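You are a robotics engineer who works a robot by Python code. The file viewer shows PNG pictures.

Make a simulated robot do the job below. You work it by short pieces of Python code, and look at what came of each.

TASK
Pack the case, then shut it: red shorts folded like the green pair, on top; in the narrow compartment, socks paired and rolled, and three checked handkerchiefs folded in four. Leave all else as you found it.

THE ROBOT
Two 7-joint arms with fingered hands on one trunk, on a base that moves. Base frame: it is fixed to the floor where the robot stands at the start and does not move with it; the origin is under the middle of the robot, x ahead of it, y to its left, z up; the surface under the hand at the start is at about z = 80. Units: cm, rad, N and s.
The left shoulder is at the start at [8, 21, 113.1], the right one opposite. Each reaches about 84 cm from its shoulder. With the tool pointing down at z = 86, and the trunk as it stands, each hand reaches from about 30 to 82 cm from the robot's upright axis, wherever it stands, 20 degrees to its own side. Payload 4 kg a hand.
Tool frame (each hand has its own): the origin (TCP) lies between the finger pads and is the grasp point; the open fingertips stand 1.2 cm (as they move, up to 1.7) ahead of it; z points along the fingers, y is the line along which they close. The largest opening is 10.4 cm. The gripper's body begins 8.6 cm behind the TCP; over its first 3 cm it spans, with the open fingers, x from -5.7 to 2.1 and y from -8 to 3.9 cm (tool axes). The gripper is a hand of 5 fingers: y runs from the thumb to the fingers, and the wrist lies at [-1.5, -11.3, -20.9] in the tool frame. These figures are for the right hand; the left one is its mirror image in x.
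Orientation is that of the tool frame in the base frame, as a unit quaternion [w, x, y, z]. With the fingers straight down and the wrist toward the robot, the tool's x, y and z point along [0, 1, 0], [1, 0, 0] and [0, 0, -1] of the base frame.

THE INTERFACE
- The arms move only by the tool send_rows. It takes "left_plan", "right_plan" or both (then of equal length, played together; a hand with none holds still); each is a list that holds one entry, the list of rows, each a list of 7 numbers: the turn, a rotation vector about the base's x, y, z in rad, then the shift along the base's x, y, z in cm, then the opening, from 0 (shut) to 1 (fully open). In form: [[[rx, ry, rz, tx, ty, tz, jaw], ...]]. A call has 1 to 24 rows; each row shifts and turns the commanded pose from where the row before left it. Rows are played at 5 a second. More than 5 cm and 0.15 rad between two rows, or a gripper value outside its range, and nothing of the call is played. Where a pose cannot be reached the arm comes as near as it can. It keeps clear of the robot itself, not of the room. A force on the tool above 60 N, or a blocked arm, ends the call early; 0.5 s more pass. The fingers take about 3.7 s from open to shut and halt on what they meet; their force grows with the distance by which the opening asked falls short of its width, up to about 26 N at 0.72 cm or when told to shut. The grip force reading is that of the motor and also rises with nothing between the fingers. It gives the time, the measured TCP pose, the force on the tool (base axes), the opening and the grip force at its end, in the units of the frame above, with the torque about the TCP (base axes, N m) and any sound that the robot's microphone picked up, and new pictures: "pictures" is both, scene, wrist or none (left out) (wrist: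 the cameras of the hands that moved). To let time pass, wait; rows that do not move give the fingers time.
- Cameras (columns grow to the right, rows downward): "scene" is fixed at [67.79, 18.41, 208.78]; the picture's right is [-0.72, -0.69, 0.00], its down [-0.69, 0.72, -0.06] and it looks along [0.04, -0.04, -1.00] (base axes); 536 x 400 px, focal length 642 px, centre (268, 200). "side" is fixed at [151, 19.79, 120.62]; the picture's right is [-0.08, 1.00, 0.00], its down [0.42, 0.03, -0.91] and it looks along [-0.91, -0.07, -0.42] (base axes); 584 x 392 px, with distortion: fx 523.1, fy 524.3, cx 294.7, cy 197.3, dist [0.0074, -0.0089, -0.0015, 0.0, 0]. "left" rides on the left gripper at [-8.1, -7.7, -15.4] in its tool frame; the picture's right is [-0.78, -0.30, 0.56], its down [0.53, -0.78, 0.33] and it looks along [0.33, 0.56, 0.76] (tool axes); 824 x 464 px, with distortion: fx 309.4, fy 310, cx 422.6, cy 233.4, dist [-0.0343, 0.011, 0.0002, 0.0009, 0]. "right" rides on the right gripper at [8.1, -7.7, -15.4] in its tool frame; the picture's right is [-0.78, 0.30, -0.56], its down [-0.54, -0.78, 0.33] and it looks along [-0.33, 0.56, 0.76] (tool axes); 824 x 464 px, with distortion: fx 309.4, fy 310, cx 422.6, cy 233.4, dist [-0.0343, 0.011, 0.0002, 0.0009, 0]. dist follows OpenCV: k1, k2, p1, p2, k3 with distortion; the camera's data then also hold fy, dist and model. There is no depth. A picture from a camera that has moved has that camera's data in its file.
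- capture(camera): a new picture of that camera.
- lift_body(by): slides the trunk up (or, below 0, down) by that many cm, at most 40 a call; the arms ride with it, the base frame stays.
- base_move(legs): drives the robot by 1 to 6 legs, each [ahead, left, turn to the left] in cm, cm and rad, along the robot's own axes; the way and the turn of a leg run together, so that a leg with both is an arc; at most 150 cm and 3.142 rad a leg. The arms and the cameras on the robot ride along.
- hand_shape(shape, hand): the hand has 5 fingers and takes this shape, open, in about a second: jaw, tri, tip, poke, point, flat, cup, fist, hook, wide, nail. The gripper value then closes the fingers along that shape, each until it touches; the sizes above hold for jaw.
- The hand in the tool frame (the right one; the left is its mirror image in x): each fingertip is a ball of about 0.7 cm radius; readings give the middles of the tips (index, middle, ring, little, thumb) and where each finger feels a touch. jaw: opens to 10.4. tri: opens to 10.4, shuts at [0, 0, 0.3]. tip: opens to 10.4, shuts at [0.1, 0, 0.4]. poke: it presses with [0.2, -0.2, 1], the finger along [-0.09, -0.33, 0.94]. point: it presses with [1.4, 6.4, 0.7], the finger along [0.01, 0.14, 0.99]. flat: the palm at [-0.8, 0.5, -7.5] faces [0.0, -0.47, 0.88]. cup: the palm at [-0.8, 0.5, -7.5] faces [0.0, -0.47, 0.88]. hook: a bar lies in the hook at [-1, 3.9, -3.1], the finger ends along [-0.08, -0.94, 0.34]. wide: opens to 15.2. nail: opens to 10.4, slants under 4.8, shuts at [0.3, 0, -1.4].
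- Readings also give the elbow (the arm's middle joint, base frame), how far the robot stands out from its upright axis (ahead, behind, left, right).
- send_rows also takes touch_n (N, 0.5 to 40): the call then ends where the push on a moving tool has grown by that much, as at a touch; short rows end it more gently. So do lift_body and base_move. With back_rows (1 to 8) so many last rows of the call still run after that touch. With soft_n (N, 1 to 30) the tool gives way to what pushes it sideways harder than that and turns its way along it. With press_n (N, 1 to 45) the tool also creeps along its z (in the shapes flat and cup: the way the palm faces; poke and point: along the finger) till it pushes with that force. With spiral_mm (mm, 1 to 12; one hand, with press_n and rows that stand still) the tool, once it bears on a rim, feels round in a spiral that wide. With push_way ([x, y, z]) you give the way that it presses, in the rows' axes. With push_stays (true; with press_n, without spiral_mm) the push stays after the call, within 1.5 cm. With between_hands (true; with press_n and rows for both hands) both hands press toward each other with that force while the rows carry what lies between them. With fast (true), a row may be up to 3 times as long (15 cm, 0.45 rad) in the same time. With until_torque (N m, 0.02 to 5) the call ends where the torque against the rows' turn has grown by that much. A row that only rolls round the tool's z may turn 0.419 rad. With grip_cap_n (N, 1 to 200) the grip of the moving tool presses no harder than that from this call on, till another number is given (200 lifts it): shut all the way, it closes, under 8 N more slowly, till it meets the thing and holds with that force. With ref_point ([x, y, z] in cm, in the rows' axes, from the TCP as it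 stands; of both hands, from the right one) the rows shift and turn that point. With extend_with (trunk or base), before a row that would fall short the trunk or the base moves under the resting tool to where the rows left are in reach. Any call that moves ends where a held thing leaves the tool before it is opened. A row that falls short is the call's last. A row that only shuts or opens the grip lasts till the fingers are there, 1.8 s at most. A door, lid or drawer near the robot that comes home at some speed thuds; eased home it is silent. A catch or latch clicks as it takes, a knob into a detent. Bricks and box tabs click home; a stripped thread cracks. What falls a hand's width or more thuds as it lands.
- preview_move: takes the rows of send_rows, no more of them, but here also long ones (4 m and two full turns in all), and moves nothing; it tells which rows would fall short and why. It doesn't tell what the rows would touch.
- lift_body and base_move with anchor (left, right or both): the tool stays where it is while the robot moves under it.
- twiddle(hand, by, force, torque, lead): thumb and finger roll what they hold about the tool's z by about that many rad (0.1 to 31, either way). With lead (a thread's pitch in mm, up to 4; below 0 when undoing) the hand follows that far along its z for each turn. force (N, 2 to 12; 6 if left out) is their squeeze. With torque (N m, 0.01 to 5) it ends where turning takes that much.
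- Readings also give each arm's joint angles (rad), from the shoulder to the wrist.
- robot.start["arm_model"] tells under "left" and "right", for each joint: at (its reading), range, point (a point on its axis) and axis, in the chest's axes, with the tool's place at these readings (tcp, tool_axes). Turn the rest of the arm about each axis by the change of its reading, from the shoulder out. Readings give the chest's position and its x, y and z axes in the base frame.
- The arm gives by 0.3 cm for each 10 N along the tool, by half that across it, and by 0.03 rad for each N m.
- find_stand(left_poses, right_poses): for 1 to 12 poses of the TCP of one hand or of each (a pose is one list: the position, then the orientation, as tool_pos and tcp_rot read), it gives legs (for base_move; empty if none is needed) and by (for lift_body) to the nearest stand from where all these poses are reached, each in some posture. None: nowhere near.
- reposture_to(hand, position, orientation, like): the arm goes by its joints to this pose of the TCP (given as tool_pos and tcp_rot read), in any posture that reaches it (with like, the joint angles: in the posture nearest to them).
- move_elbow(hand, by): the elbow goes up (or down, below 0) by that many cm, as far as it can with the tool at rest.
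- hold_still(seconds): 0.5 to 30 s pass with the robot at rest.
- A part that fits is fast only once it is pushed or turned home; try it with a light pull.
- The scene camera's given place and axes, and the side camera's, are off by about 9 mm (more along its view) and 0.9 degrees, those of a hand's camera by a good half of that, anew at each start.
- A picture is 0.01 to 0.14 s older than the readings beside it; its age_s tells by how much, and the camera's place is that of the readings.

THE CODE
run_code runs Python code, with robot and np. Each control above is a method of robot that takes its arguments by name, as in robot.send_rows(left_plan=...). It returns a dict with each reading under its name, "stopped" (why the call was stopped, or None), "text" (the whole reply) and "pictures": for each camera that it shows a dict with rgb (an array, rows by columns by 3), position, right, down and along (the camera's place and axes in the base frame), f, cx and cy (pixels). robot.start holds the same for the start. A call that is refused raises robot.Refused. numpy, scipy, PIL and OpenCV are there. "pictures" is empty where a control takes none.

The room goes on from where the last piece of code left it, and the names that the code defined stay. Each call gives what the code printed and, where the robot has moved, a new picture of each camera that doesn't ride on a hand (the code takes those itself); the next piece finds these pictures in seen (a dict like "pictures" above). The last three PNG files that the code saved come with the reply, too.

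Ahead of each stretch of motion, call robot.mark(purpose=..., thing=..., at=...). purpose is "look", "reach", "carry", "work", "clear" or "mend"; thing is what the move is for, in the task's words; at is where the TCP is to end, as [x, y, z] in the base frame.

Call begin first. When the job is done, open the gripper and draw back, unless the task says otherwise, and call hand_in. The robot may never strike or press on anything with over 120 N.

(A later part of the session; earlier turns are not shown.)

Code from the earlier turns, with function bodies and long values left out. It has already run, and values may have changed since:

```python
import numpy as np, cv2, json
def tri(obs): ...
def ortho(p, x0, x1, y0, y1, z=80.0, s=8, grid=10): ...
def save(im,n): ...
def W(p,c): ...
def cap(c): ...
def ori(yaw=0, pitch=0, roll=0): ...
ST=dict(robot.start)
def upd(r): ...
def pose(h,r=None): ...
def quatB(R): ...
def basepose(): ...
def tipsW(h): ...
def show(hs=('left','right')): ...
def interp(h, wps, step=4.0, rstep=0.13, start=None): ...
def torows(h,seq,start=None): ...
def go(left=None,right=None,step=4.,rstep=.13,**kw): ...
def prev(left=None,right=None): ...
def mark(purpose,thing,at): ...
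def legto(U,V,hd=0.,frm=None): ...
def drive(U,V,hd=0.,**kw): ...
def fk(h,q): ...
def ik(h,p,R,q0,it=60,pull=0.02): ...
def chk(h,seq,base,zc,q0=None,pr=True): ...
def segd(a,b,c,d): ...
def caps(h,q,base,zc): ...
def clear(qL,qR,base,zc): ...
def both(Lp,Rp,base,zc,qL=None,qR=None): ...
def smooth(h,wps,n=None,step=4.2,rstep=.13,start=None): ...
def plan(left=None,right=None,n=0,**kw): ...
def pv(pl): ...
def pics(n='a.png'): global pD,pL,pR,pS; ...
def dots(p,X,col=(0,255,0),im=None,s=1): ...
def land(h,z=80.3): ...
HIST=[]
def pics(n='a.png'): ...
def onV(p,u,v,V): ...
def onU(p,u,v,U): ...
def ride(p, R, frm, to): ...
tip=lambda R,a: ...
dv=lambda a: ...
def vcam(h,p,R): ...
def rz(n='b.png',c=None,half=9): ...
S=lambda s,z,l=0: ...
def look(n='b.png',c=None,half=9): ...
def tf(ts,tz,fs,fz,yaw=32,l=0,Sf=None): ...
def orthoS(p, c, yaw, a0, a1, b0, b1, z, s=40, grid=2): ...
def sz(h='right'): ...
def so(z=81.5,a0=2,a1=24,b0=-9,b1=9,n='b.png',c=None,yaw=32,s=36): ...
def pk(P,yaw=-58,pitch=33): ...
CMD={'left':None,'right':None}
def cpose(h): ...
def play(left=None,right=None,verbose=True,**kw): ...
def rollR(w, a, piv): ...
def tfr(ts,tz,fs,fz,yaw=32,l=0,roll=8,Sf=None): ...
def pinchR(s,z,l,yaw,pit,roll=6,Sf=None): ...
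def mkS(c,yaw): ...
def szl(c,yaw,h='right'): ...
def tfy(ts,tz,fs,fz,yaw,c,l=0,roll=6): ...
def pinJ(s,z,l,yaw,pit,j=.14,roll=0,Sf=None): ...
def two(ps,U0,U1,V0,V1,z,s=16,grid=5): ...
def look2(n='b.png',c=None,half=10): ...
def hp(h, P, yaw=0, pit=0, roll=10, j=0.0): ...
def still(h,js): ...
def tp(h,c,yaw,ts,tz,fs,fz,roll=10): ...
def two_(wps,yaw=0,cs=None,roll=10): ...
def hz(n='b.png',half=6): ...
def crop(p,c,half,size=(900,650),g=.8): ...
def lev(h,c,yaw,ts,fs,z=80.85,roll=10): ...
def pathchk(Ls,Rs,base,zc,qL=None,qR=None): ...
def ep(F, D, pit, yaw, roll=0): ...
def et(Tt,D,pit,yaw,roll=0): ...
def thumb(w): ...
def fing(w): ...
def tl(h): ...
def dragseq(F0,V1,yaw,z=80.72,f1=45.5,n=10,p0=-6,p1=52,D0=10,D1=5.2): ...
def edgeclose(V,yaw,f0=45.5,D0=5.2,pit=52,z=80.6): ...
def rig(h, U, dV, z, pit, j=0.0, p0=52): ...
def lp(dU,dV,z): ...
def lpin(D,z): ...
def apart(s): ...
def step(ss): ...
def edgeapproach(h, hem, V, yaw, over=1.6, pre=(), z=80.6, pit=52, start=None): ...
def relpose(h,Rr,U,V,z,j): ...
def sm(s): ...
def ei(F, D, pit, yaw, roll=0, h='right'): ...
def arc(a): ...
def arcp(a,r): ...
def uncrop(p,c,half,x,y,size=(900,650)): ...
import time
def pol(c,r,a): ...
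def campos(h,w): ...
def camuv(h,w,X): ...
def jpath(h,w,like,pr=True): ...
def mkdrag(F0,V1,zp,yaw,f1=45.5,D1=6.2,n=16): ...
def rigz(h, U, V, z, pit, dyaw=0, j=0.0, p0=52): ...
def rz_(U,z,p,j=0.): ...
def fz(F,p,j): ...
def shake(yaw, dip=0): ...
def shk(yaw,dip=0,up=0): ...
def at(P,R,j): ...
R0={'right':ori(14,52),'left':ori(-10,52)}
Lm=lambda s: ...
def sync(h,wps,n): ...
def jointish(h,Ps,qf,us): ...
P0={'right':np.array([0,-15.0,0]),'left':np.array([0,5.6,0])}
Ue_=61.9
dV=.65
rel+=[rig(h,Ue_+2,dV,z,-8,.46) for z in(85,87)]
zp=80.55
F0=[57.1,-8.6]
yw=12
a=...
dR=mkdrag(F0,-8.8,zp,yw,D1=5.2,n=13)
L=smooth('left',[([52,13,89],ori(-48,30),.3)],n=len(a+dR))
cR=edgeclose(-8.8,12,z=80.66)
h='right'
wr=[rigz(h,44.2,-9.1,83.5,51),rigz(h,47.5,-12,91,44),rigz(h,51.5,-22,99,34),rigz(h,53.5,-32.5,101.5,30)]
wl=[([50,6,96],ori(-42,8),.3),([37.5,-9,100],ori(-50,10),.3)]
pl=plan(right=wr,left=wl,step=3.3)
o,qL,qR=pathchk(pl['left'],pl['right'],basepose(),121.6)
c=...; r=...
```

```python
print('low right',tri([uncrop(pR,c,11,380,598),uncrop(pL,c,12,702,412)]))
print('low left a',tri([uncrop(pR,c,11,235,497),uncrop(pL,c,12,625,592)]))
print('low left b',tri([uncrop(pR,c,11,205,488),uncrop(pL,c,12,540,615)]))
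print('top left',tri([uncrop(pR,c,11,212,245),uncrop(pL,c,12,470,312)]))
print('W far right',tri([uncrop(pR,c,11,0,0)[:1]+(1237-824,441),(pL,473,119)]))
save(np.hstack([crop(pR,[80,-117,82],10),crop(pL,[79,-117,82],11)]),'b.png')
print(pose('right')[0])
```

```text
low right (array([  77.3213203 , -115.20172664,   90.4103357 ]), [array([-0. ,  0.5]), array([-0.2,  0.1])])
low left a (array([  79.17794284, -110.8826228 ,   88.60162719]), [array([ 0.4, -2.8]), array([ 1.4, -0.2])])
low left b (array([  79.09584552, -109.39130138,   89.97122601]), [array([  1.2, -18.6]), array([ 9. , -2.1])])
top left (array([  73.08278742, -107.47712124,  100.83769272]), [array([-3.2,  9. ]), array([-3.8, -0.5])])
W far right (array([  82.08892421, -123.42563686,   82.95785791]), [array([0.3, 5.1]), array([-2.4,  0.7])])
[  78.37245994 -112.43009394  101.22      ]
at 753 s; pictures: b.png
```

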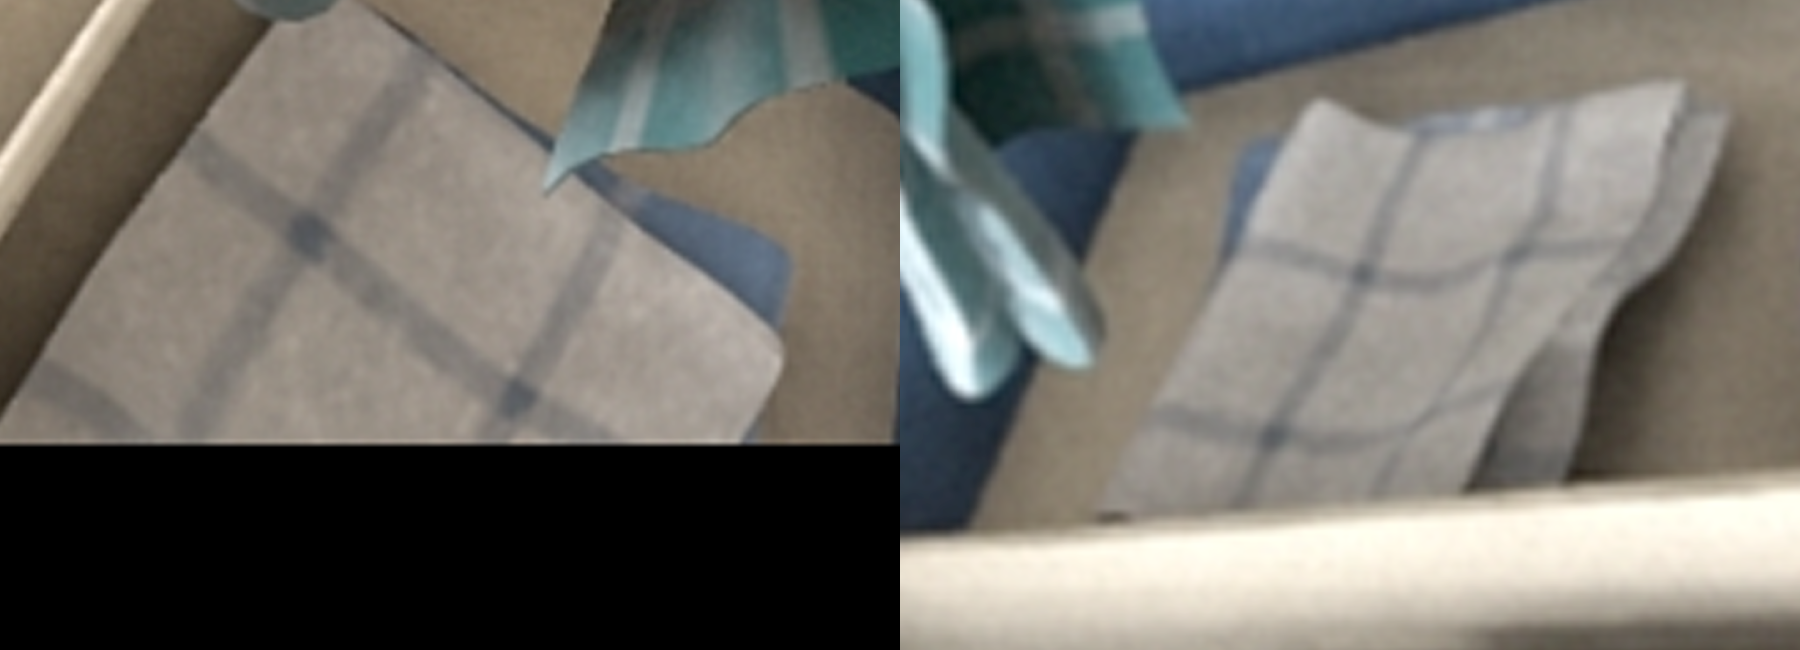

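```python
h='right';Vc=-117.9
def rz_(U,z,p,j=0.): return rigz(h,U,Vc,z,p,0,j)
a=smooth(h,[rigz(h,81,-115.5,99,8),rz_(83,95.3,-13)],step=2.4,rstep=.11)
nxt=[rz_(83,92.2,-13),rz_(81.7,90.3,-12),rz_(78.5,87.3,-10),rz_(75.7,84.8,-8),rz_(74.7,83,-6)]
res=chk(h,a[-1:]+nxt,basepose(),121.55)
r=pv({'right':a+nxt})
if 'every row' in r['text']:
    play(right=a);time.sleep(1)
    pics('a.png');c=pose('right')[0]+[0,0,-4];save(np.hstack([crop(pR,c,11),crop(pL,c,11)]),'b.png');print(c)
```

```text
right [  83.  -117.9   95.3] err 0.0 0.00 marg 0.37 elb [  53. -111.  105.] [ 0.24  1.07  0.28  0.89  0.1  -1.64 -0.43]
right [  83.  -117.9   92.2] err 0.0 0.00 marg 0.44 elb [  52. -112.  104.] [ 0.27  1.02  0.2   0.87  0.17 -1.57 -0.42]
right [  81.7 -117.9   90.3] err 0.0 0.00 marg 0.46 elb [  49. -113.  101.] [ 0.33  0.92  0.08  0.95  0.28 -1.55 -0.39]
right [  78.5 -117.9   87.3] err 0.0 0.00 marg 0.50 elb [  45. -115.   98.] [ 0.45  0.76 -0.1   1.13  0.42 -1.51 -0.36]
right [  75.7 -117.9   84.8] err 0.0 0.00 marg 0.56 elb [  41. -116.   96.] [ 0.61  0.63 -0.29  1.26  0.52 -1.45 -0.34]
right [  74.7 -117.9   83. ] err 0.0 0.00 marg 0.64 elb [  38. -117.   95.] [ 0.73  0.58 -0.44  1.3   0.59 -1.36 -0.33]
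12 rows: every row is in reach
right fingertips at the last pose, as now bent (base frame): [[105.5, -90.4, 82.6], [106.3, -92.1, 82.4], [106.5, -93.9, 82.5], [107.5, -95.3, 83.5], [104.5, -91.6, 82.8]]
right p [  83.07 -117.79   95.29] y [ 0.97  0.13 -0.21] z [-0.23  0.16 -0.96] open 0.0 grip 13.6 F [ 1.   0.9 -0.9] elb [  53. -111.  105.] q [ 0.22  1.05  0.31  0.92  0.08 -1.65 -0.45]
base [ 19.97  -85.195   0.006] chest z 121.55 t 755.9 stopped None
[  83.0686455  -117.78881031   91.29      ]
at 758 s; pictures: scene, side, a.png, b.png
```

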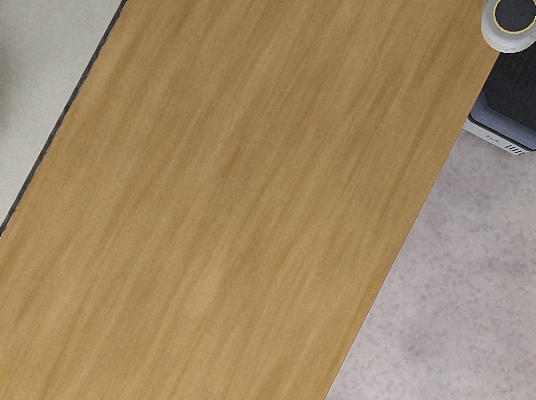

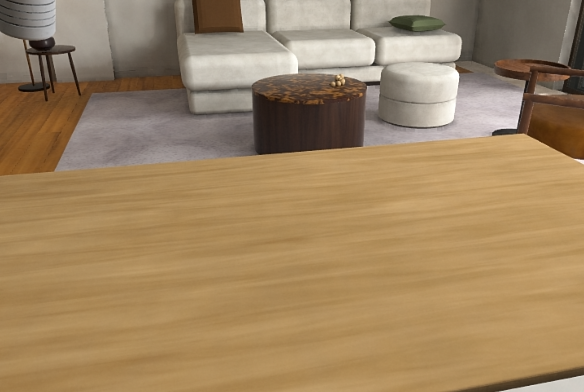

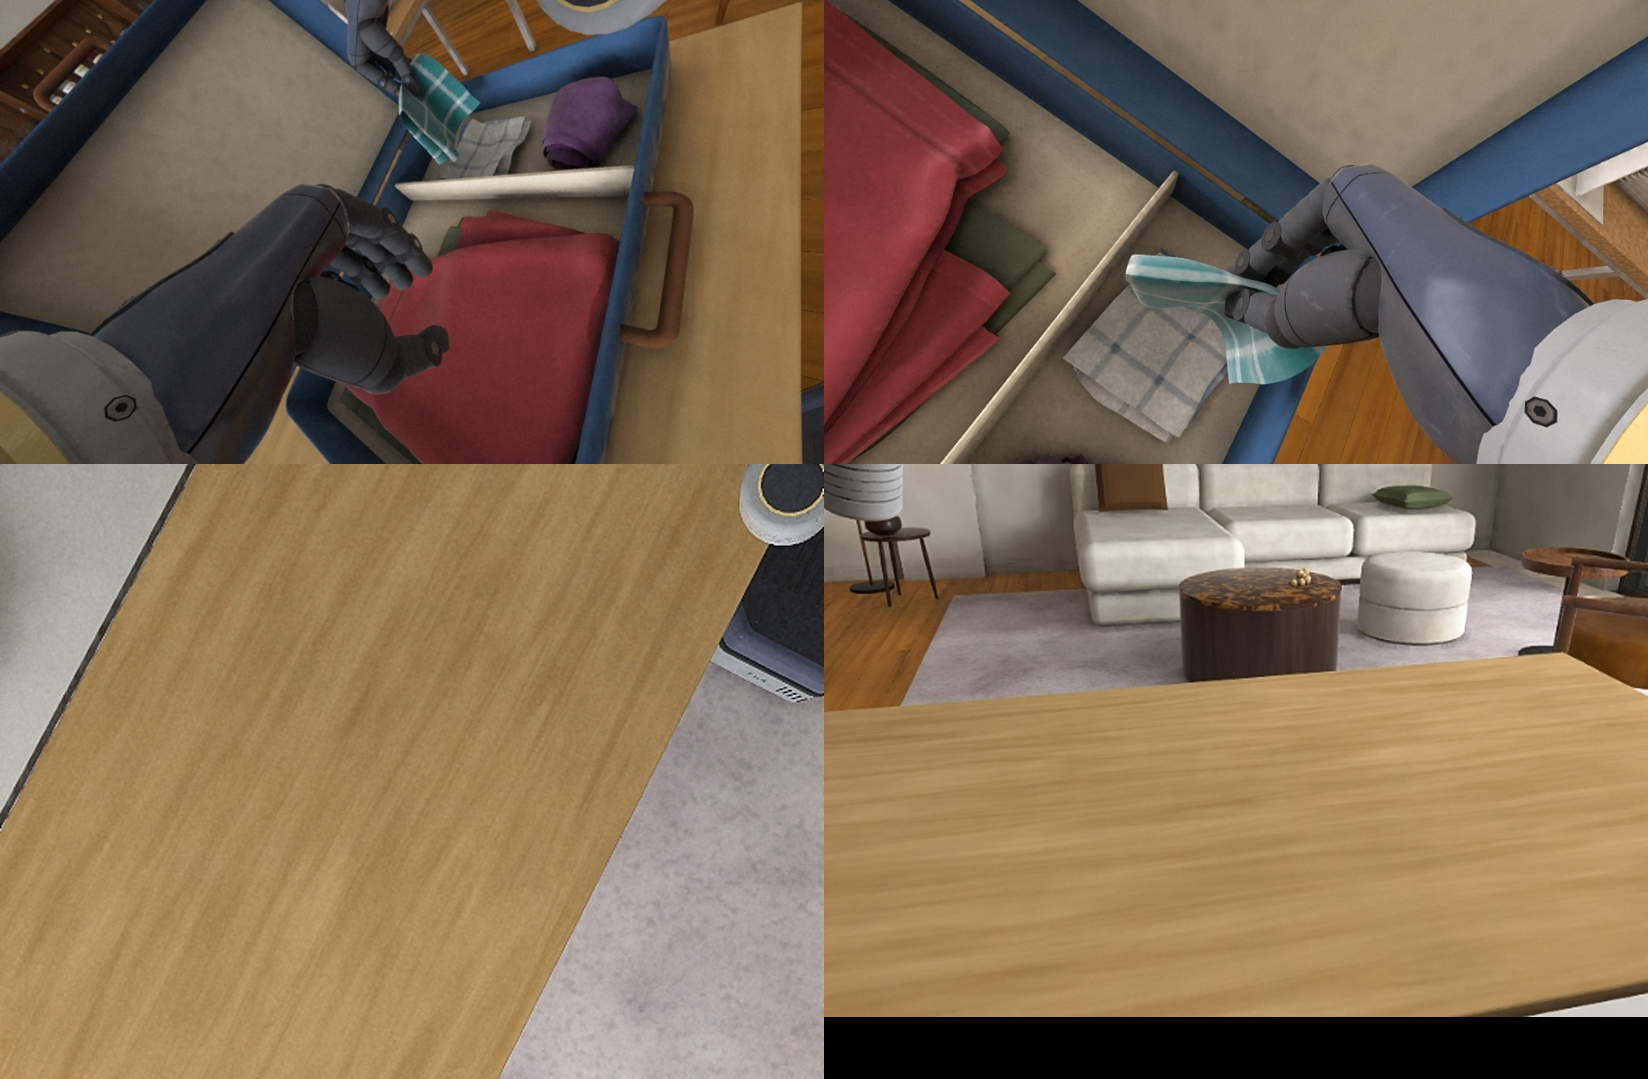

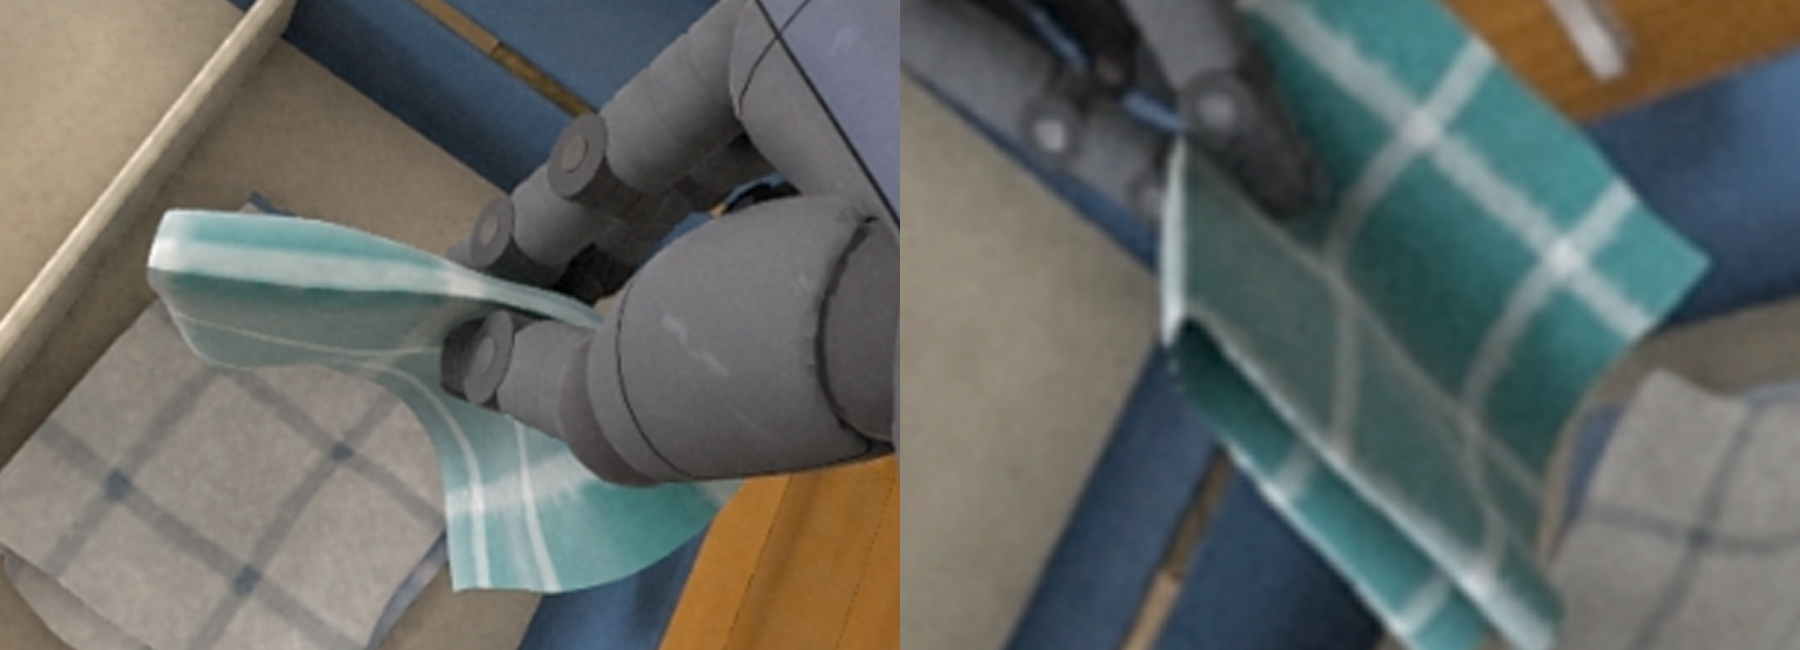

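```python
print('low right',tri([uncrop(pR,c,11,453,590),uncrop(pL,c,11,808,265)]))
print('low left',tri([uncrop(pR,c,11,215,365),(pL,457,160)]))
print('low mid',tri([uncrop(pR,c,11,415,405),uncrop(pL,c,11,650,470)]))
print('top left',tri([uncrop(pR,c,11,160,240),uncrop(pL,c,11,275,335)]))
save(np.hstack([crop(pL,c+[-2,0,-1],12,(900,800)),crop(pR,c+[-2,-2,0],9,(900,800))]),'b.png')
```

```text
low right (array([  77.98870559, -122.70541784,   86.38204268]), [array([0.3, 0.8]), array([-0.2,  0.3])])
low left (array([  79.92392697, -113.68710903,   84.31834075]), [array([-0.5, -2.1]), array([ 0.9, -0.8])])
low mid (array([  82.06021854, -119.23277191,   84.70401271]), [array([-1. , -3.3]), array([ 1.3, -1.4])])
top left (array([  80.3660188 , -111.75730072,   96.68188394]), [array([0.2, 0.9]), array([-0.3,  0.2])])
at 758 s; pictures: b.png
```

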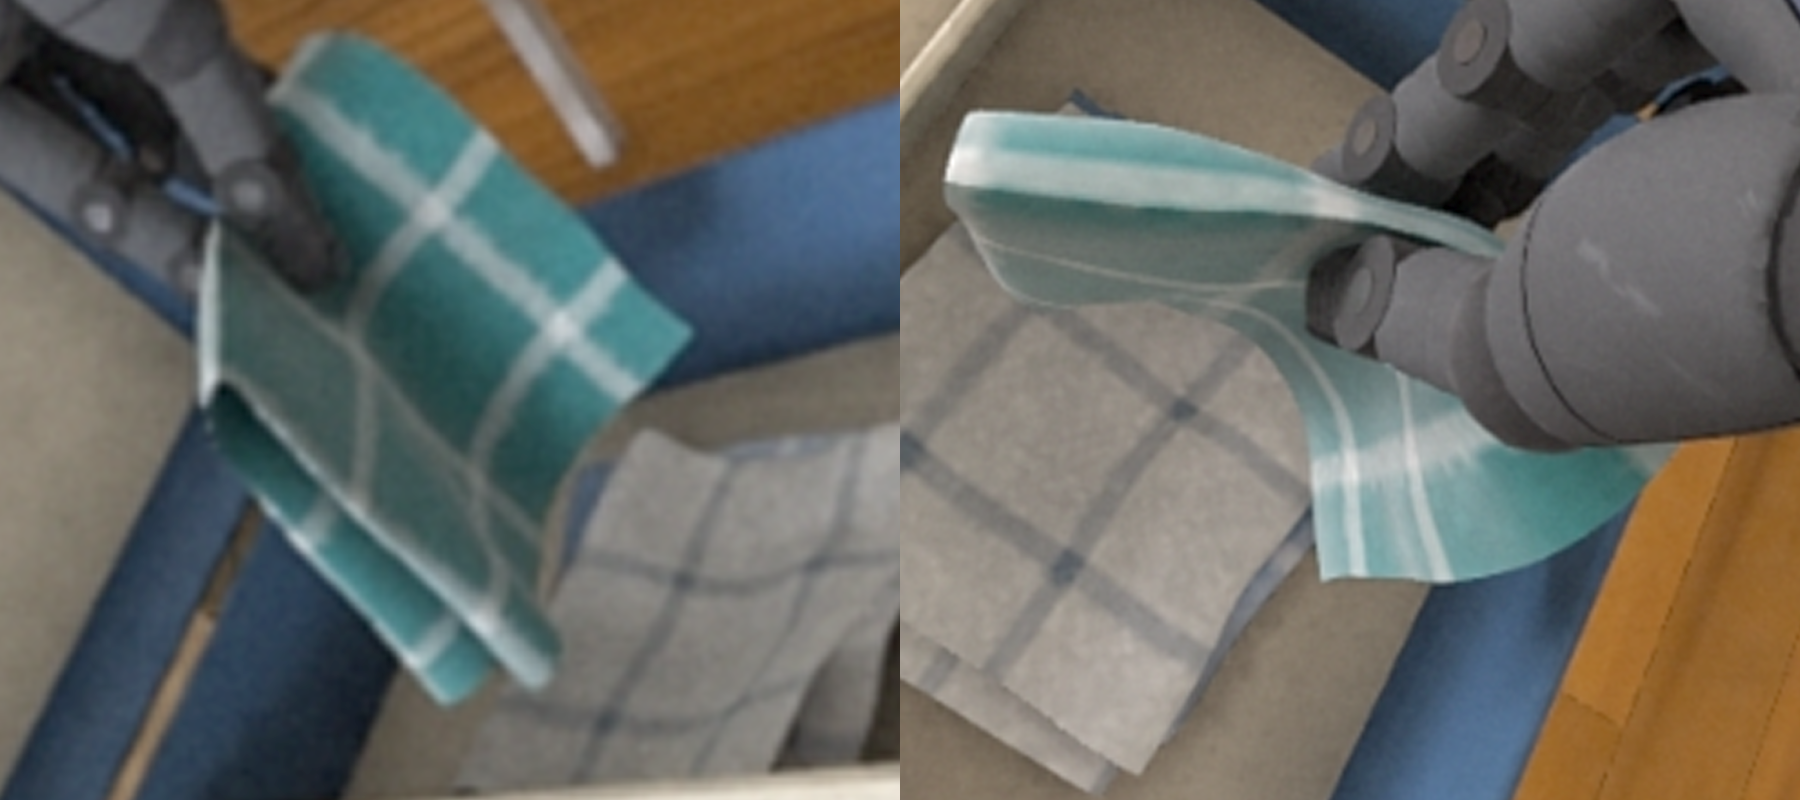

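```python
Vc=-117.7
a=smooth(h,[rz_(85.5,95.2,-7),rz_(86,93.6,-4),rz_(84.6,91.8,-3),rz_(81,88.7,-3),rz_(77.5,85.7,-3),rz_(75.6,83.9,-3)],step=1.9)
w=rz_(75.3,83,-3);Fp=fing(w);Fp[2]=82.25
def fz(F,p,j):
    w=rz_(77,82,p,j);return (w[0]+F-fing(w),w[1],j)
a+=[fz(Fp+[0,0,.5],-3,0),fz(Fp,-3,0)]
r=pv({'right':a})
if 'every row' in r['text']:
    mark('carry','teal handkerchief',a[-1][0])
    play(right=a);print(tipsW('right').round(2))
    pics('a.png');save(np.hstack([crop(pL,[79,-118,83],12),crop(pR,[78,-118,83],10)]),'b.png')
```

```text
12 rows: every row is in reach
right fingertips at the last pose, as now bent (base frame): [[106.0, -90.2, 82.3], [106.8, -91.9, 82.1], [107.0, -93.6, 82.2], [108.0, -95.1, 83.2], [105.0, -91.4, 82.4]]
right p [  75.3  -117.66   83.  ] y [ 0.99  0.12 -0.05] z [-0.07  0.16 -0.99] open 0.0 grip 14.0 F [0.7 2.  3.7] elb [  42. -108.   94.] q [ 0.18  0.54  0.41  1.32  0.28 -1.43 -0.62]
base [ 19.97  -85.195   0.006] chest z 121.56 t 761.7 stopped None
[[  75.57 -116.77   82.59]
 [  75.88 -118.63   82.39]
 [  75.56 -120.33   82.52]
 [  76.05 -121.99   83.45]
 [  74.33 -117.61   82.62]]
at 762 s; pictures: scene, side, a.png, b.png
```

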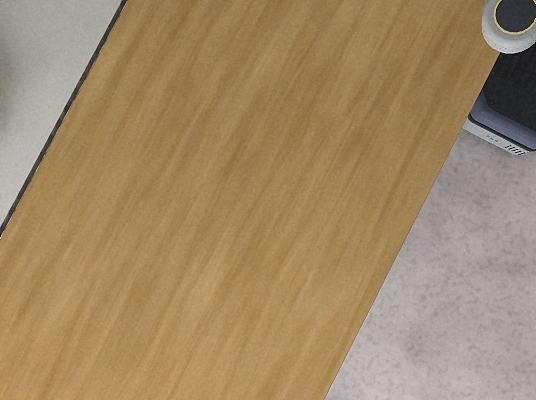

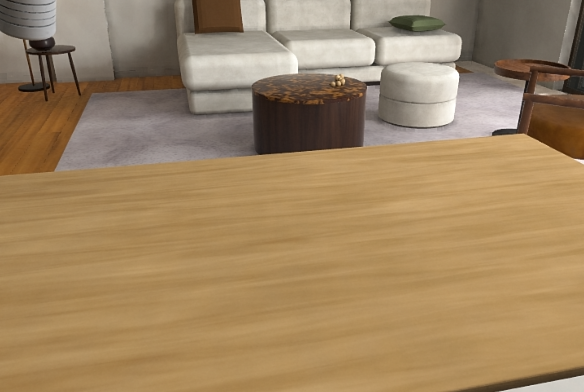

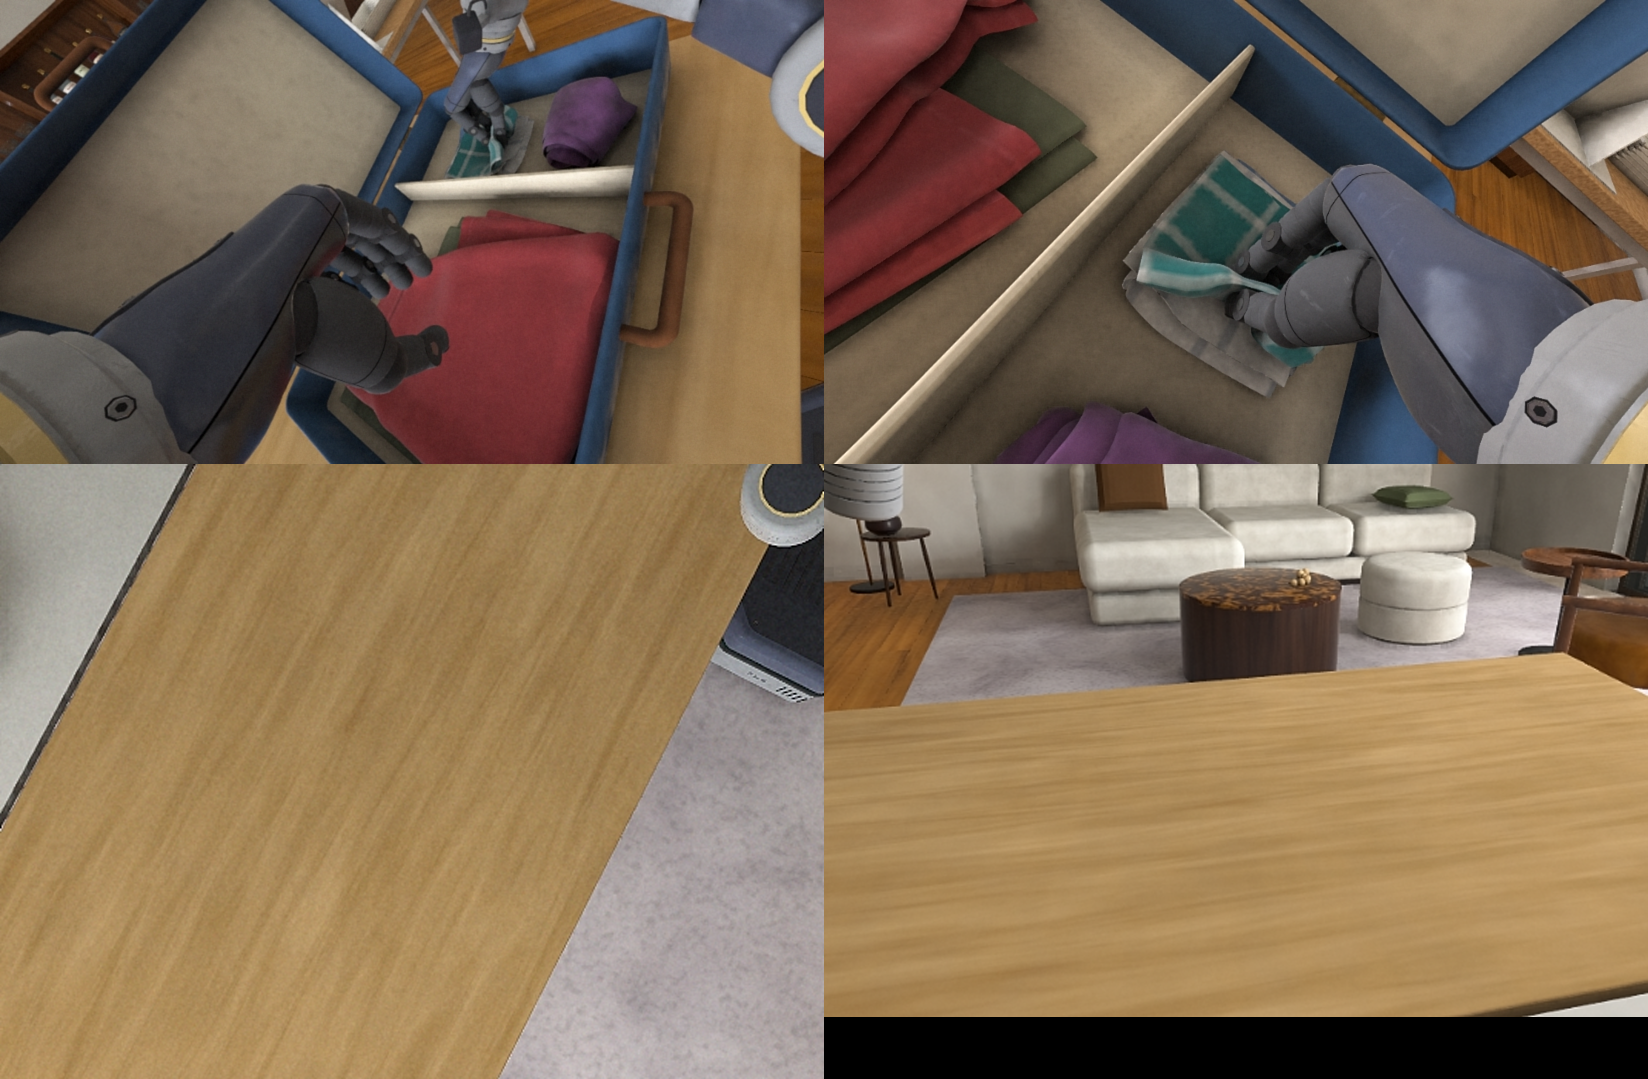

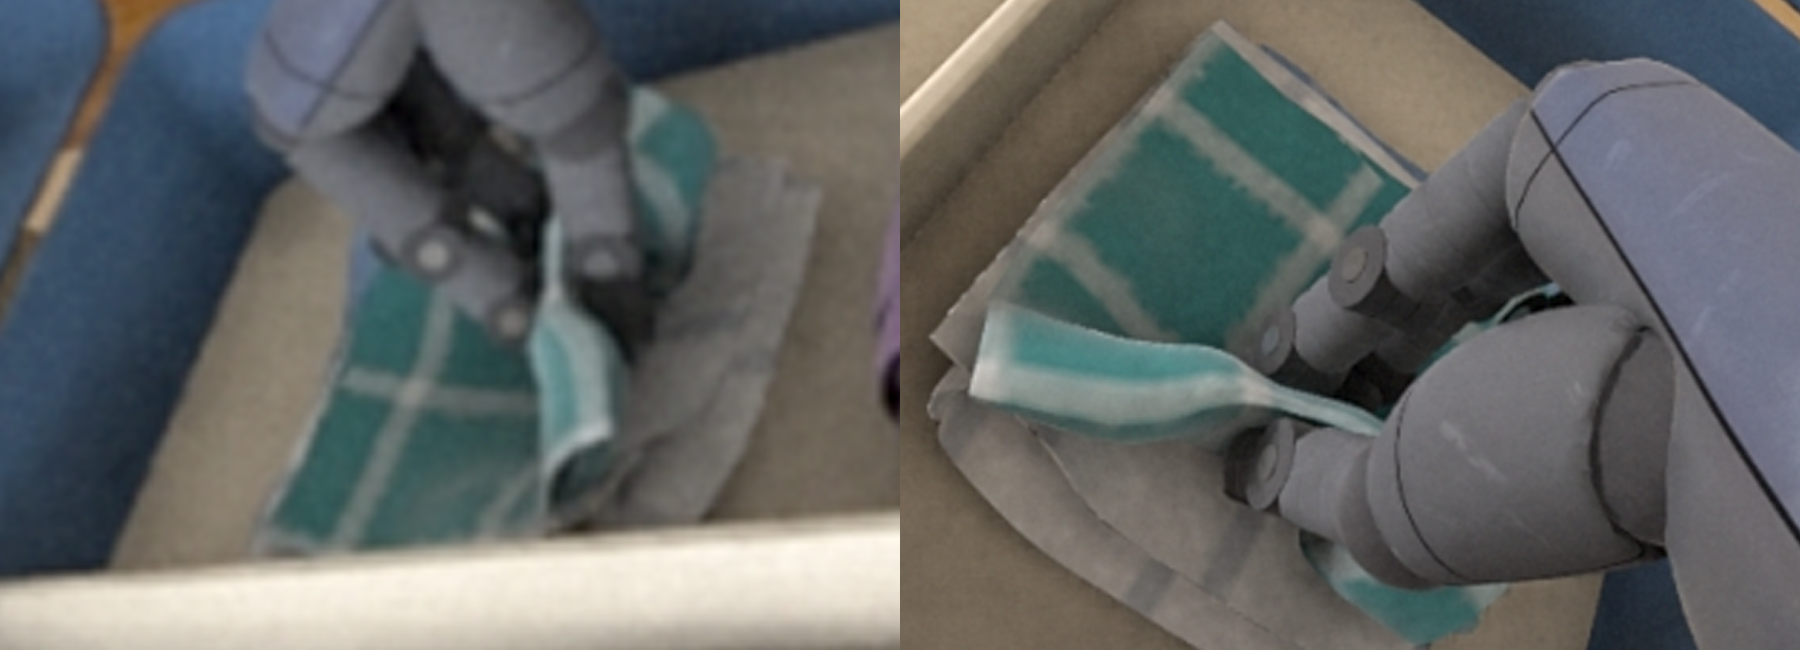

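```python
Fp2=Fp+[.1,0,.15]
rel=[fz(Fp2,-3-17*min(1,i/6),.052*i) for i in range(1,10)]
print([thumb(w).round(1).tolist() for w in rel])
up=[fz(Fp2+[0,0,1.2],-19,.47),fz(Fp2+[0,0,3.5],-15,.47)]
up+=smooth(h,[([72.5,-116,93],ori(14,-2,6),.4),([70,-113,99],ori(14,6),.3)],start=up[-1])
r=pv({'right':rel+up})
if 'every row' in r['text']:
    mark('clear','teal handkerchief',up[-1][0])
    play(right=rel+up)
    pics('a.png');save(two([pL,pR],62,92,-130,-106,83,s=28,grid=2),'b.png')
```

```text
[[74.1, -117.8, 82.6], [73.6, -117.9, 82.8], [73.1, -117.9, 83.0], [72.6, -118.0, 83.3], [72.2, -118.1, 83.6], [71.7, -118.1, 84.0], [71.2, -118.2, 84.2], [70.7, -118.3, 84.4], [70.2, -118.3, 84.5]]
15 rows: every row is in reach
right fingertips at the last pose, as now bent (base frame): [[99.5, -87.3, 98.3], [100.6, -88.9, 98.4], [100.9, -90.5, 98.7], [101.8, -91.9, 99.9], [98.7, -88.6, 98.2]]
right p [  70.02 -113.06   98.68] y [0.96 0.24 0.1 ] z [ 0.1   0.02 -0.99] open 3.14 grip 0.0 F [-0.6 -1.  -2.1] elb [  42. -106.   94.] q [ 0.09  0.55  0.38  1.91  0.28 -1.82 -0.56]
base [ 19.97  -85.195   0.006] chest z 121.59 t 765.5 stopped None
at 766 s; pictures: scene, side, a.png, b.png
```

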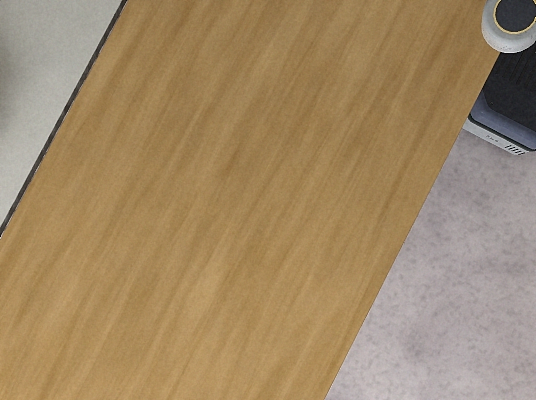

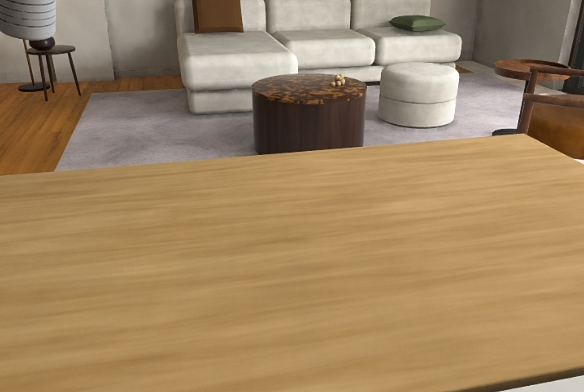

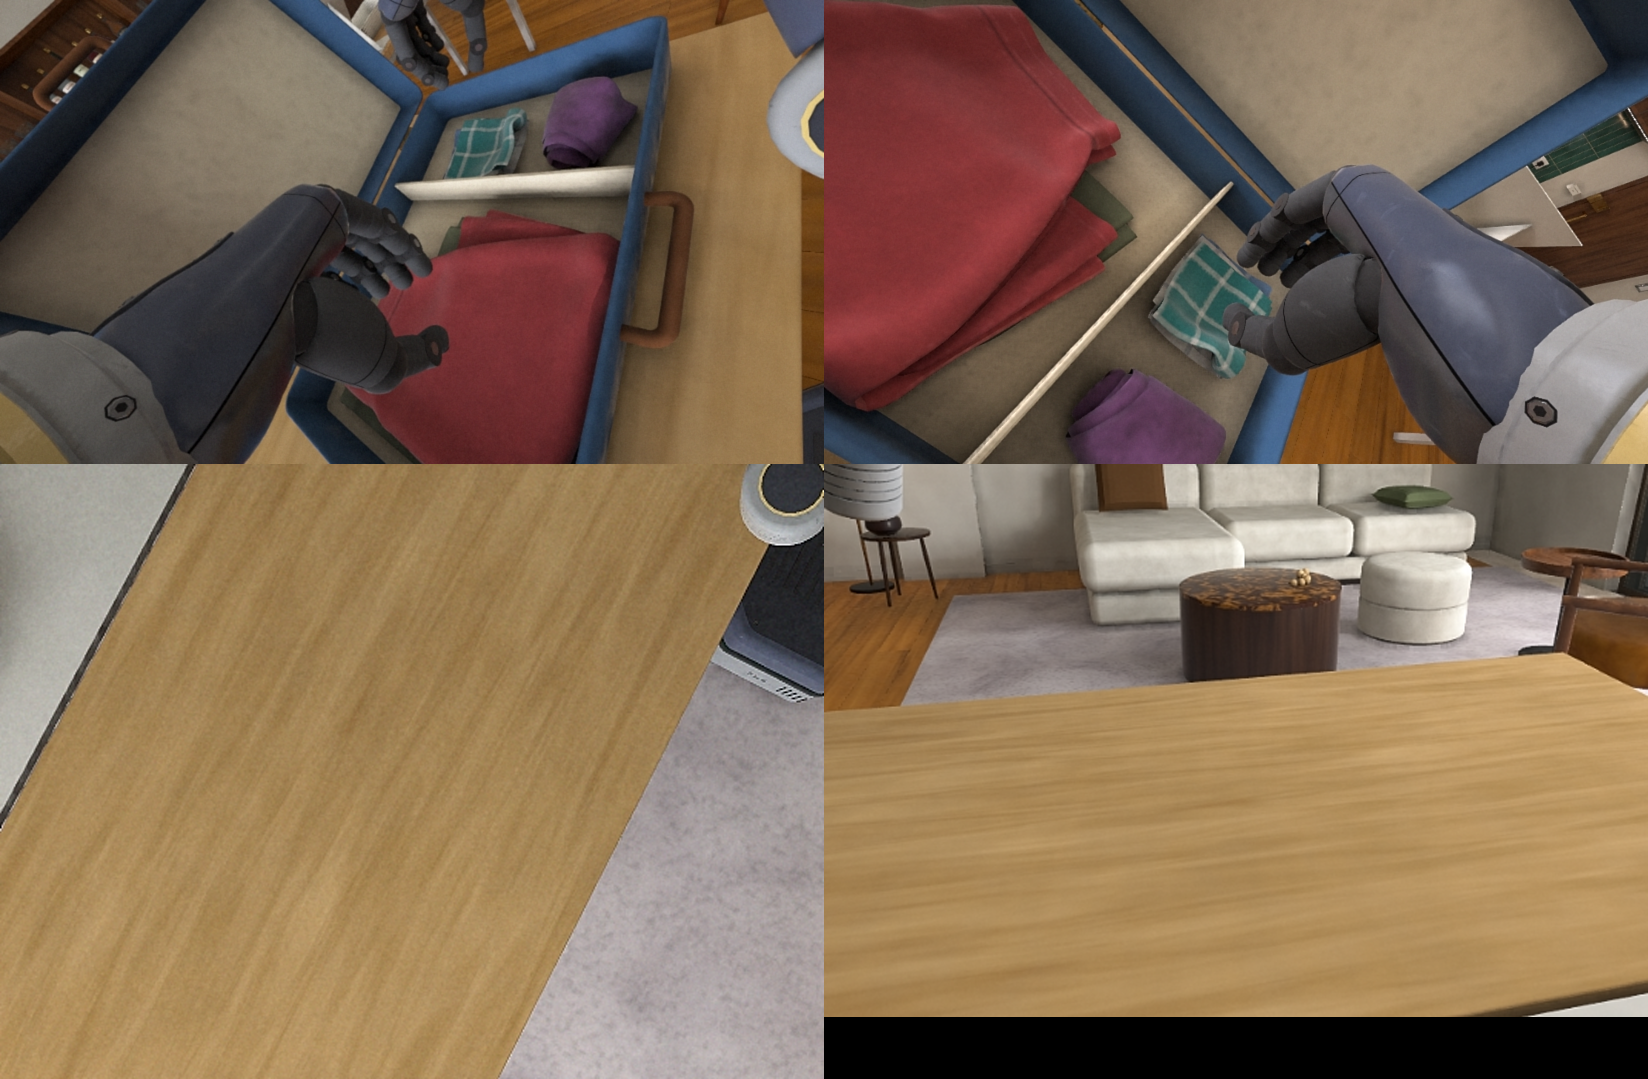

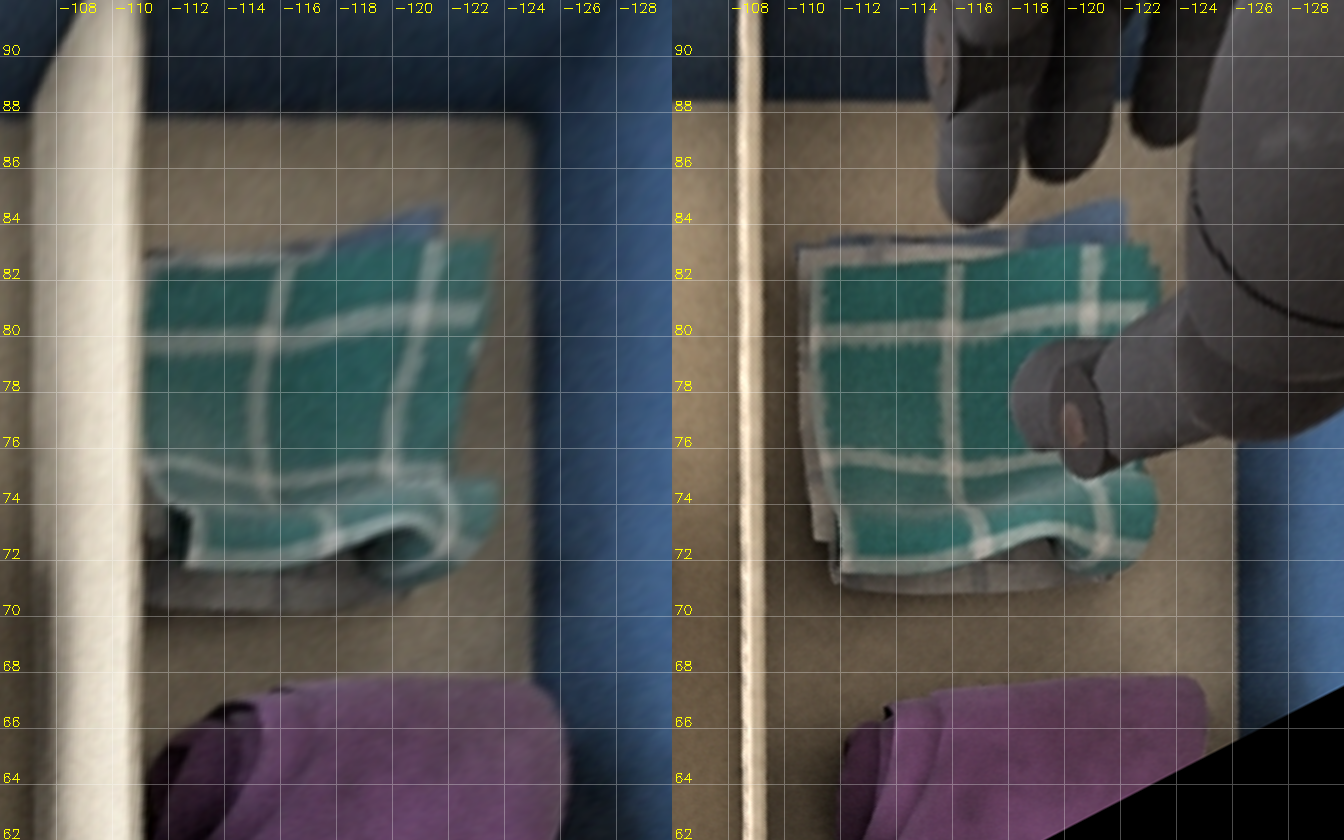

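```python
c=[74,-119,83];save(np.hstack([crop(pL,c,6,(900,750)),crop(pR,c,6,(900,750))]),'b.png')
```

```text
at 766 s; pictures: b.png
```

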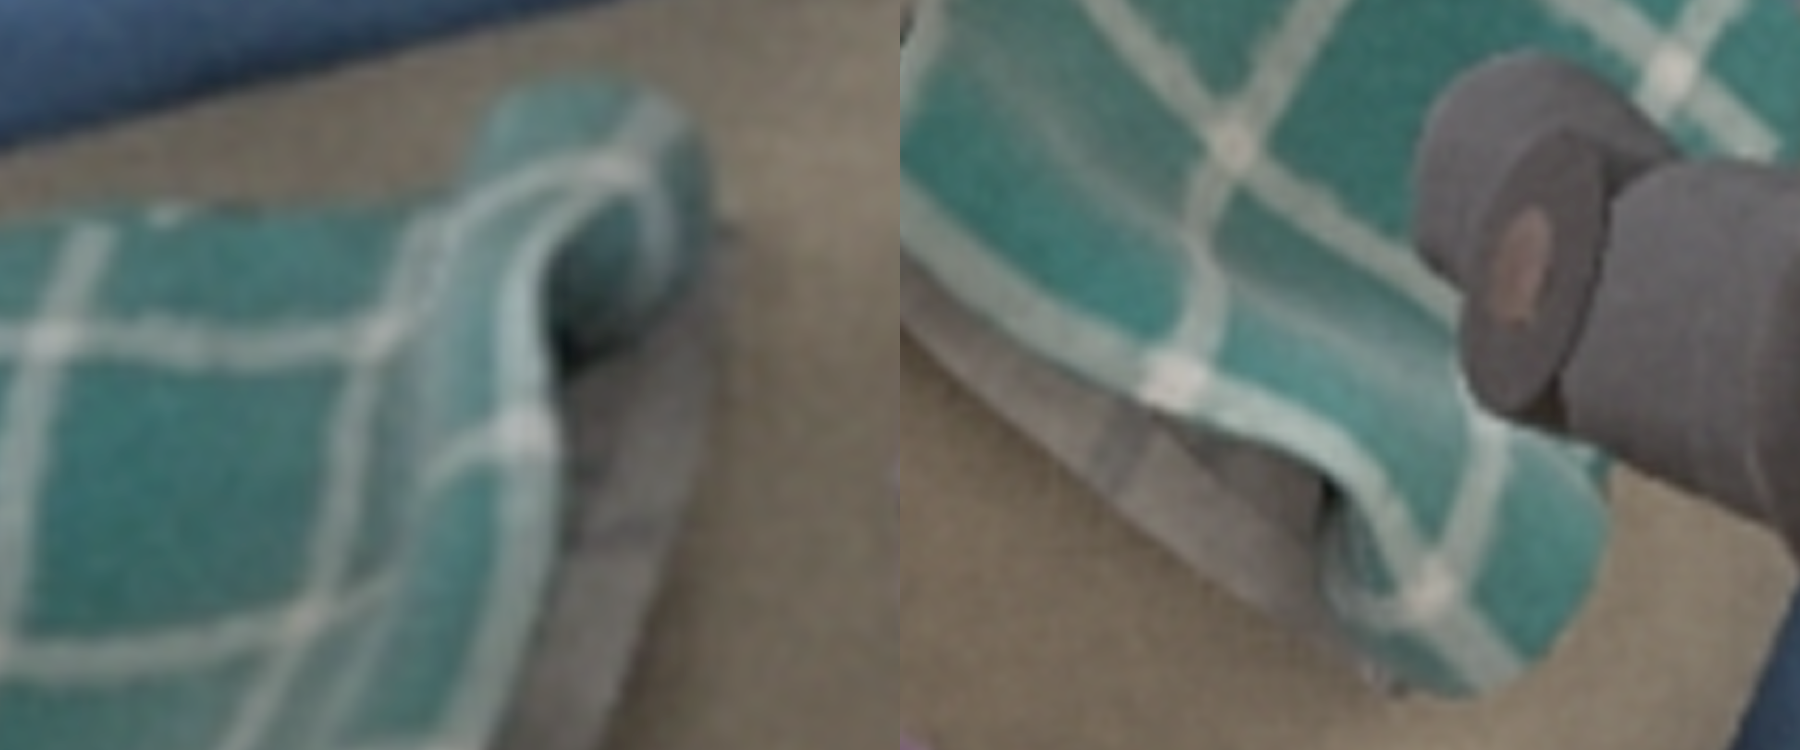

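```python
for nm,l,r_ in[('fold x right',(610,165),(530,590)),('fold x mid',(525,432),(275,378)),('x2 mid',(305,615),(332,147)),('x2 right',(378,338),(600,370)),('x1 right',(45,335),(770,72)),('loop end',(680,120),(612,670)),('under',(610,335),(430,560)),('W corner',(735,228),(490,690))]:
    X,res=tri([uncrop(pL,c,6,*l,(900,750)),uncrop(pR,c,6,*r_,(900,750))]);print(nm,X.round(1),res)
```

```text
fold x right [  72.1 -120.9   84. ] [array([-0.5,  0.2]), array([-0.2,  0.8])]
fold x mid [  71.9 -116.8   84.1] [array([-0.6,  0.2]), array([-0.2,  0.9])]
x2 mid [  75.7 -116.3   82. ] [array([-0.2,  0.1]), array([-0.1,  0.3])]
x2 right [  76.3 -121.3   81.6] [array([ 0.8, -0.2]), array([ 0.3, -1.1])]
x1 right [  80.5 -120.7   83.4] [array([ 0., -0.]), array([ 0., -0.])]
loop end [  72.6 -123.2   82.4] [array([-1.2,  0.4]), array([-0.3,  1.8])]
under [  72.7 -120.5   81.8] [array([ 0.8, -0.3]), array([ 0.3, -1.2])]
W corner [  71.9 -122.3   81.3] [array([-0.4,  0.2]), array([-0.1,  0.6])]
at 766 s; pictures: none, as the robot has not moved
```

```python
for i in range(len(HIST)-32,len(HIST)):
    H=HIST[i];pl_=H['L']['position']
    if pl_[1]<-60: print(i-len(HIST),np.round(pl_,1),np.round(H['R']['position'],1))
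idx=[i for i in range(len(HIST)-32,len(HIST)) if HIST[i]['L']['position'][1]<-60]
iA=[i for i in idx if HIST[i]['L']['position'][2]>120][0];iB=idx[0]
pA=HIST[iA]['L'];pB=HIST[iB]['L'];pC=pL
c1=[102,-100,124];c2=[52.5,-100,86]
save(np.vstack([np.hstack([crop(p,c1,13,(600,500)) for p in(pA,pB,pC)]),np.hstack([crop(p,c2,10,(600,500)) for p in(pA,pB,pC)])]),'b.png')
```

```text
-27 [ 48.3 -92.8 113.8] [  60.6 -116.6  107.9]
-26 [ 48.4 -92.9 113.9] [  69.7 -114.9   99.2]
-25 [ 48.4 -92.9 113.9] [  70.4 -115.5  101.6]
-24 [ 48.5 -92.9 122.8] [  70.5 -115.6  110.3]
-4 [ 49.2 -87.4 113.9] [  63.1 -108.3  110.9]
-3 [ 49.2 -87.4 113.9] [  78.4 -113.4  112.7]
-2 [ 49.2 -87.4 113.9] [  67.9 -113.3   99.4]
-1 [ 49.2 -87.4 113.8] [  59.3 -107.7  112.7]
at 766 s; pictures: b.png
```

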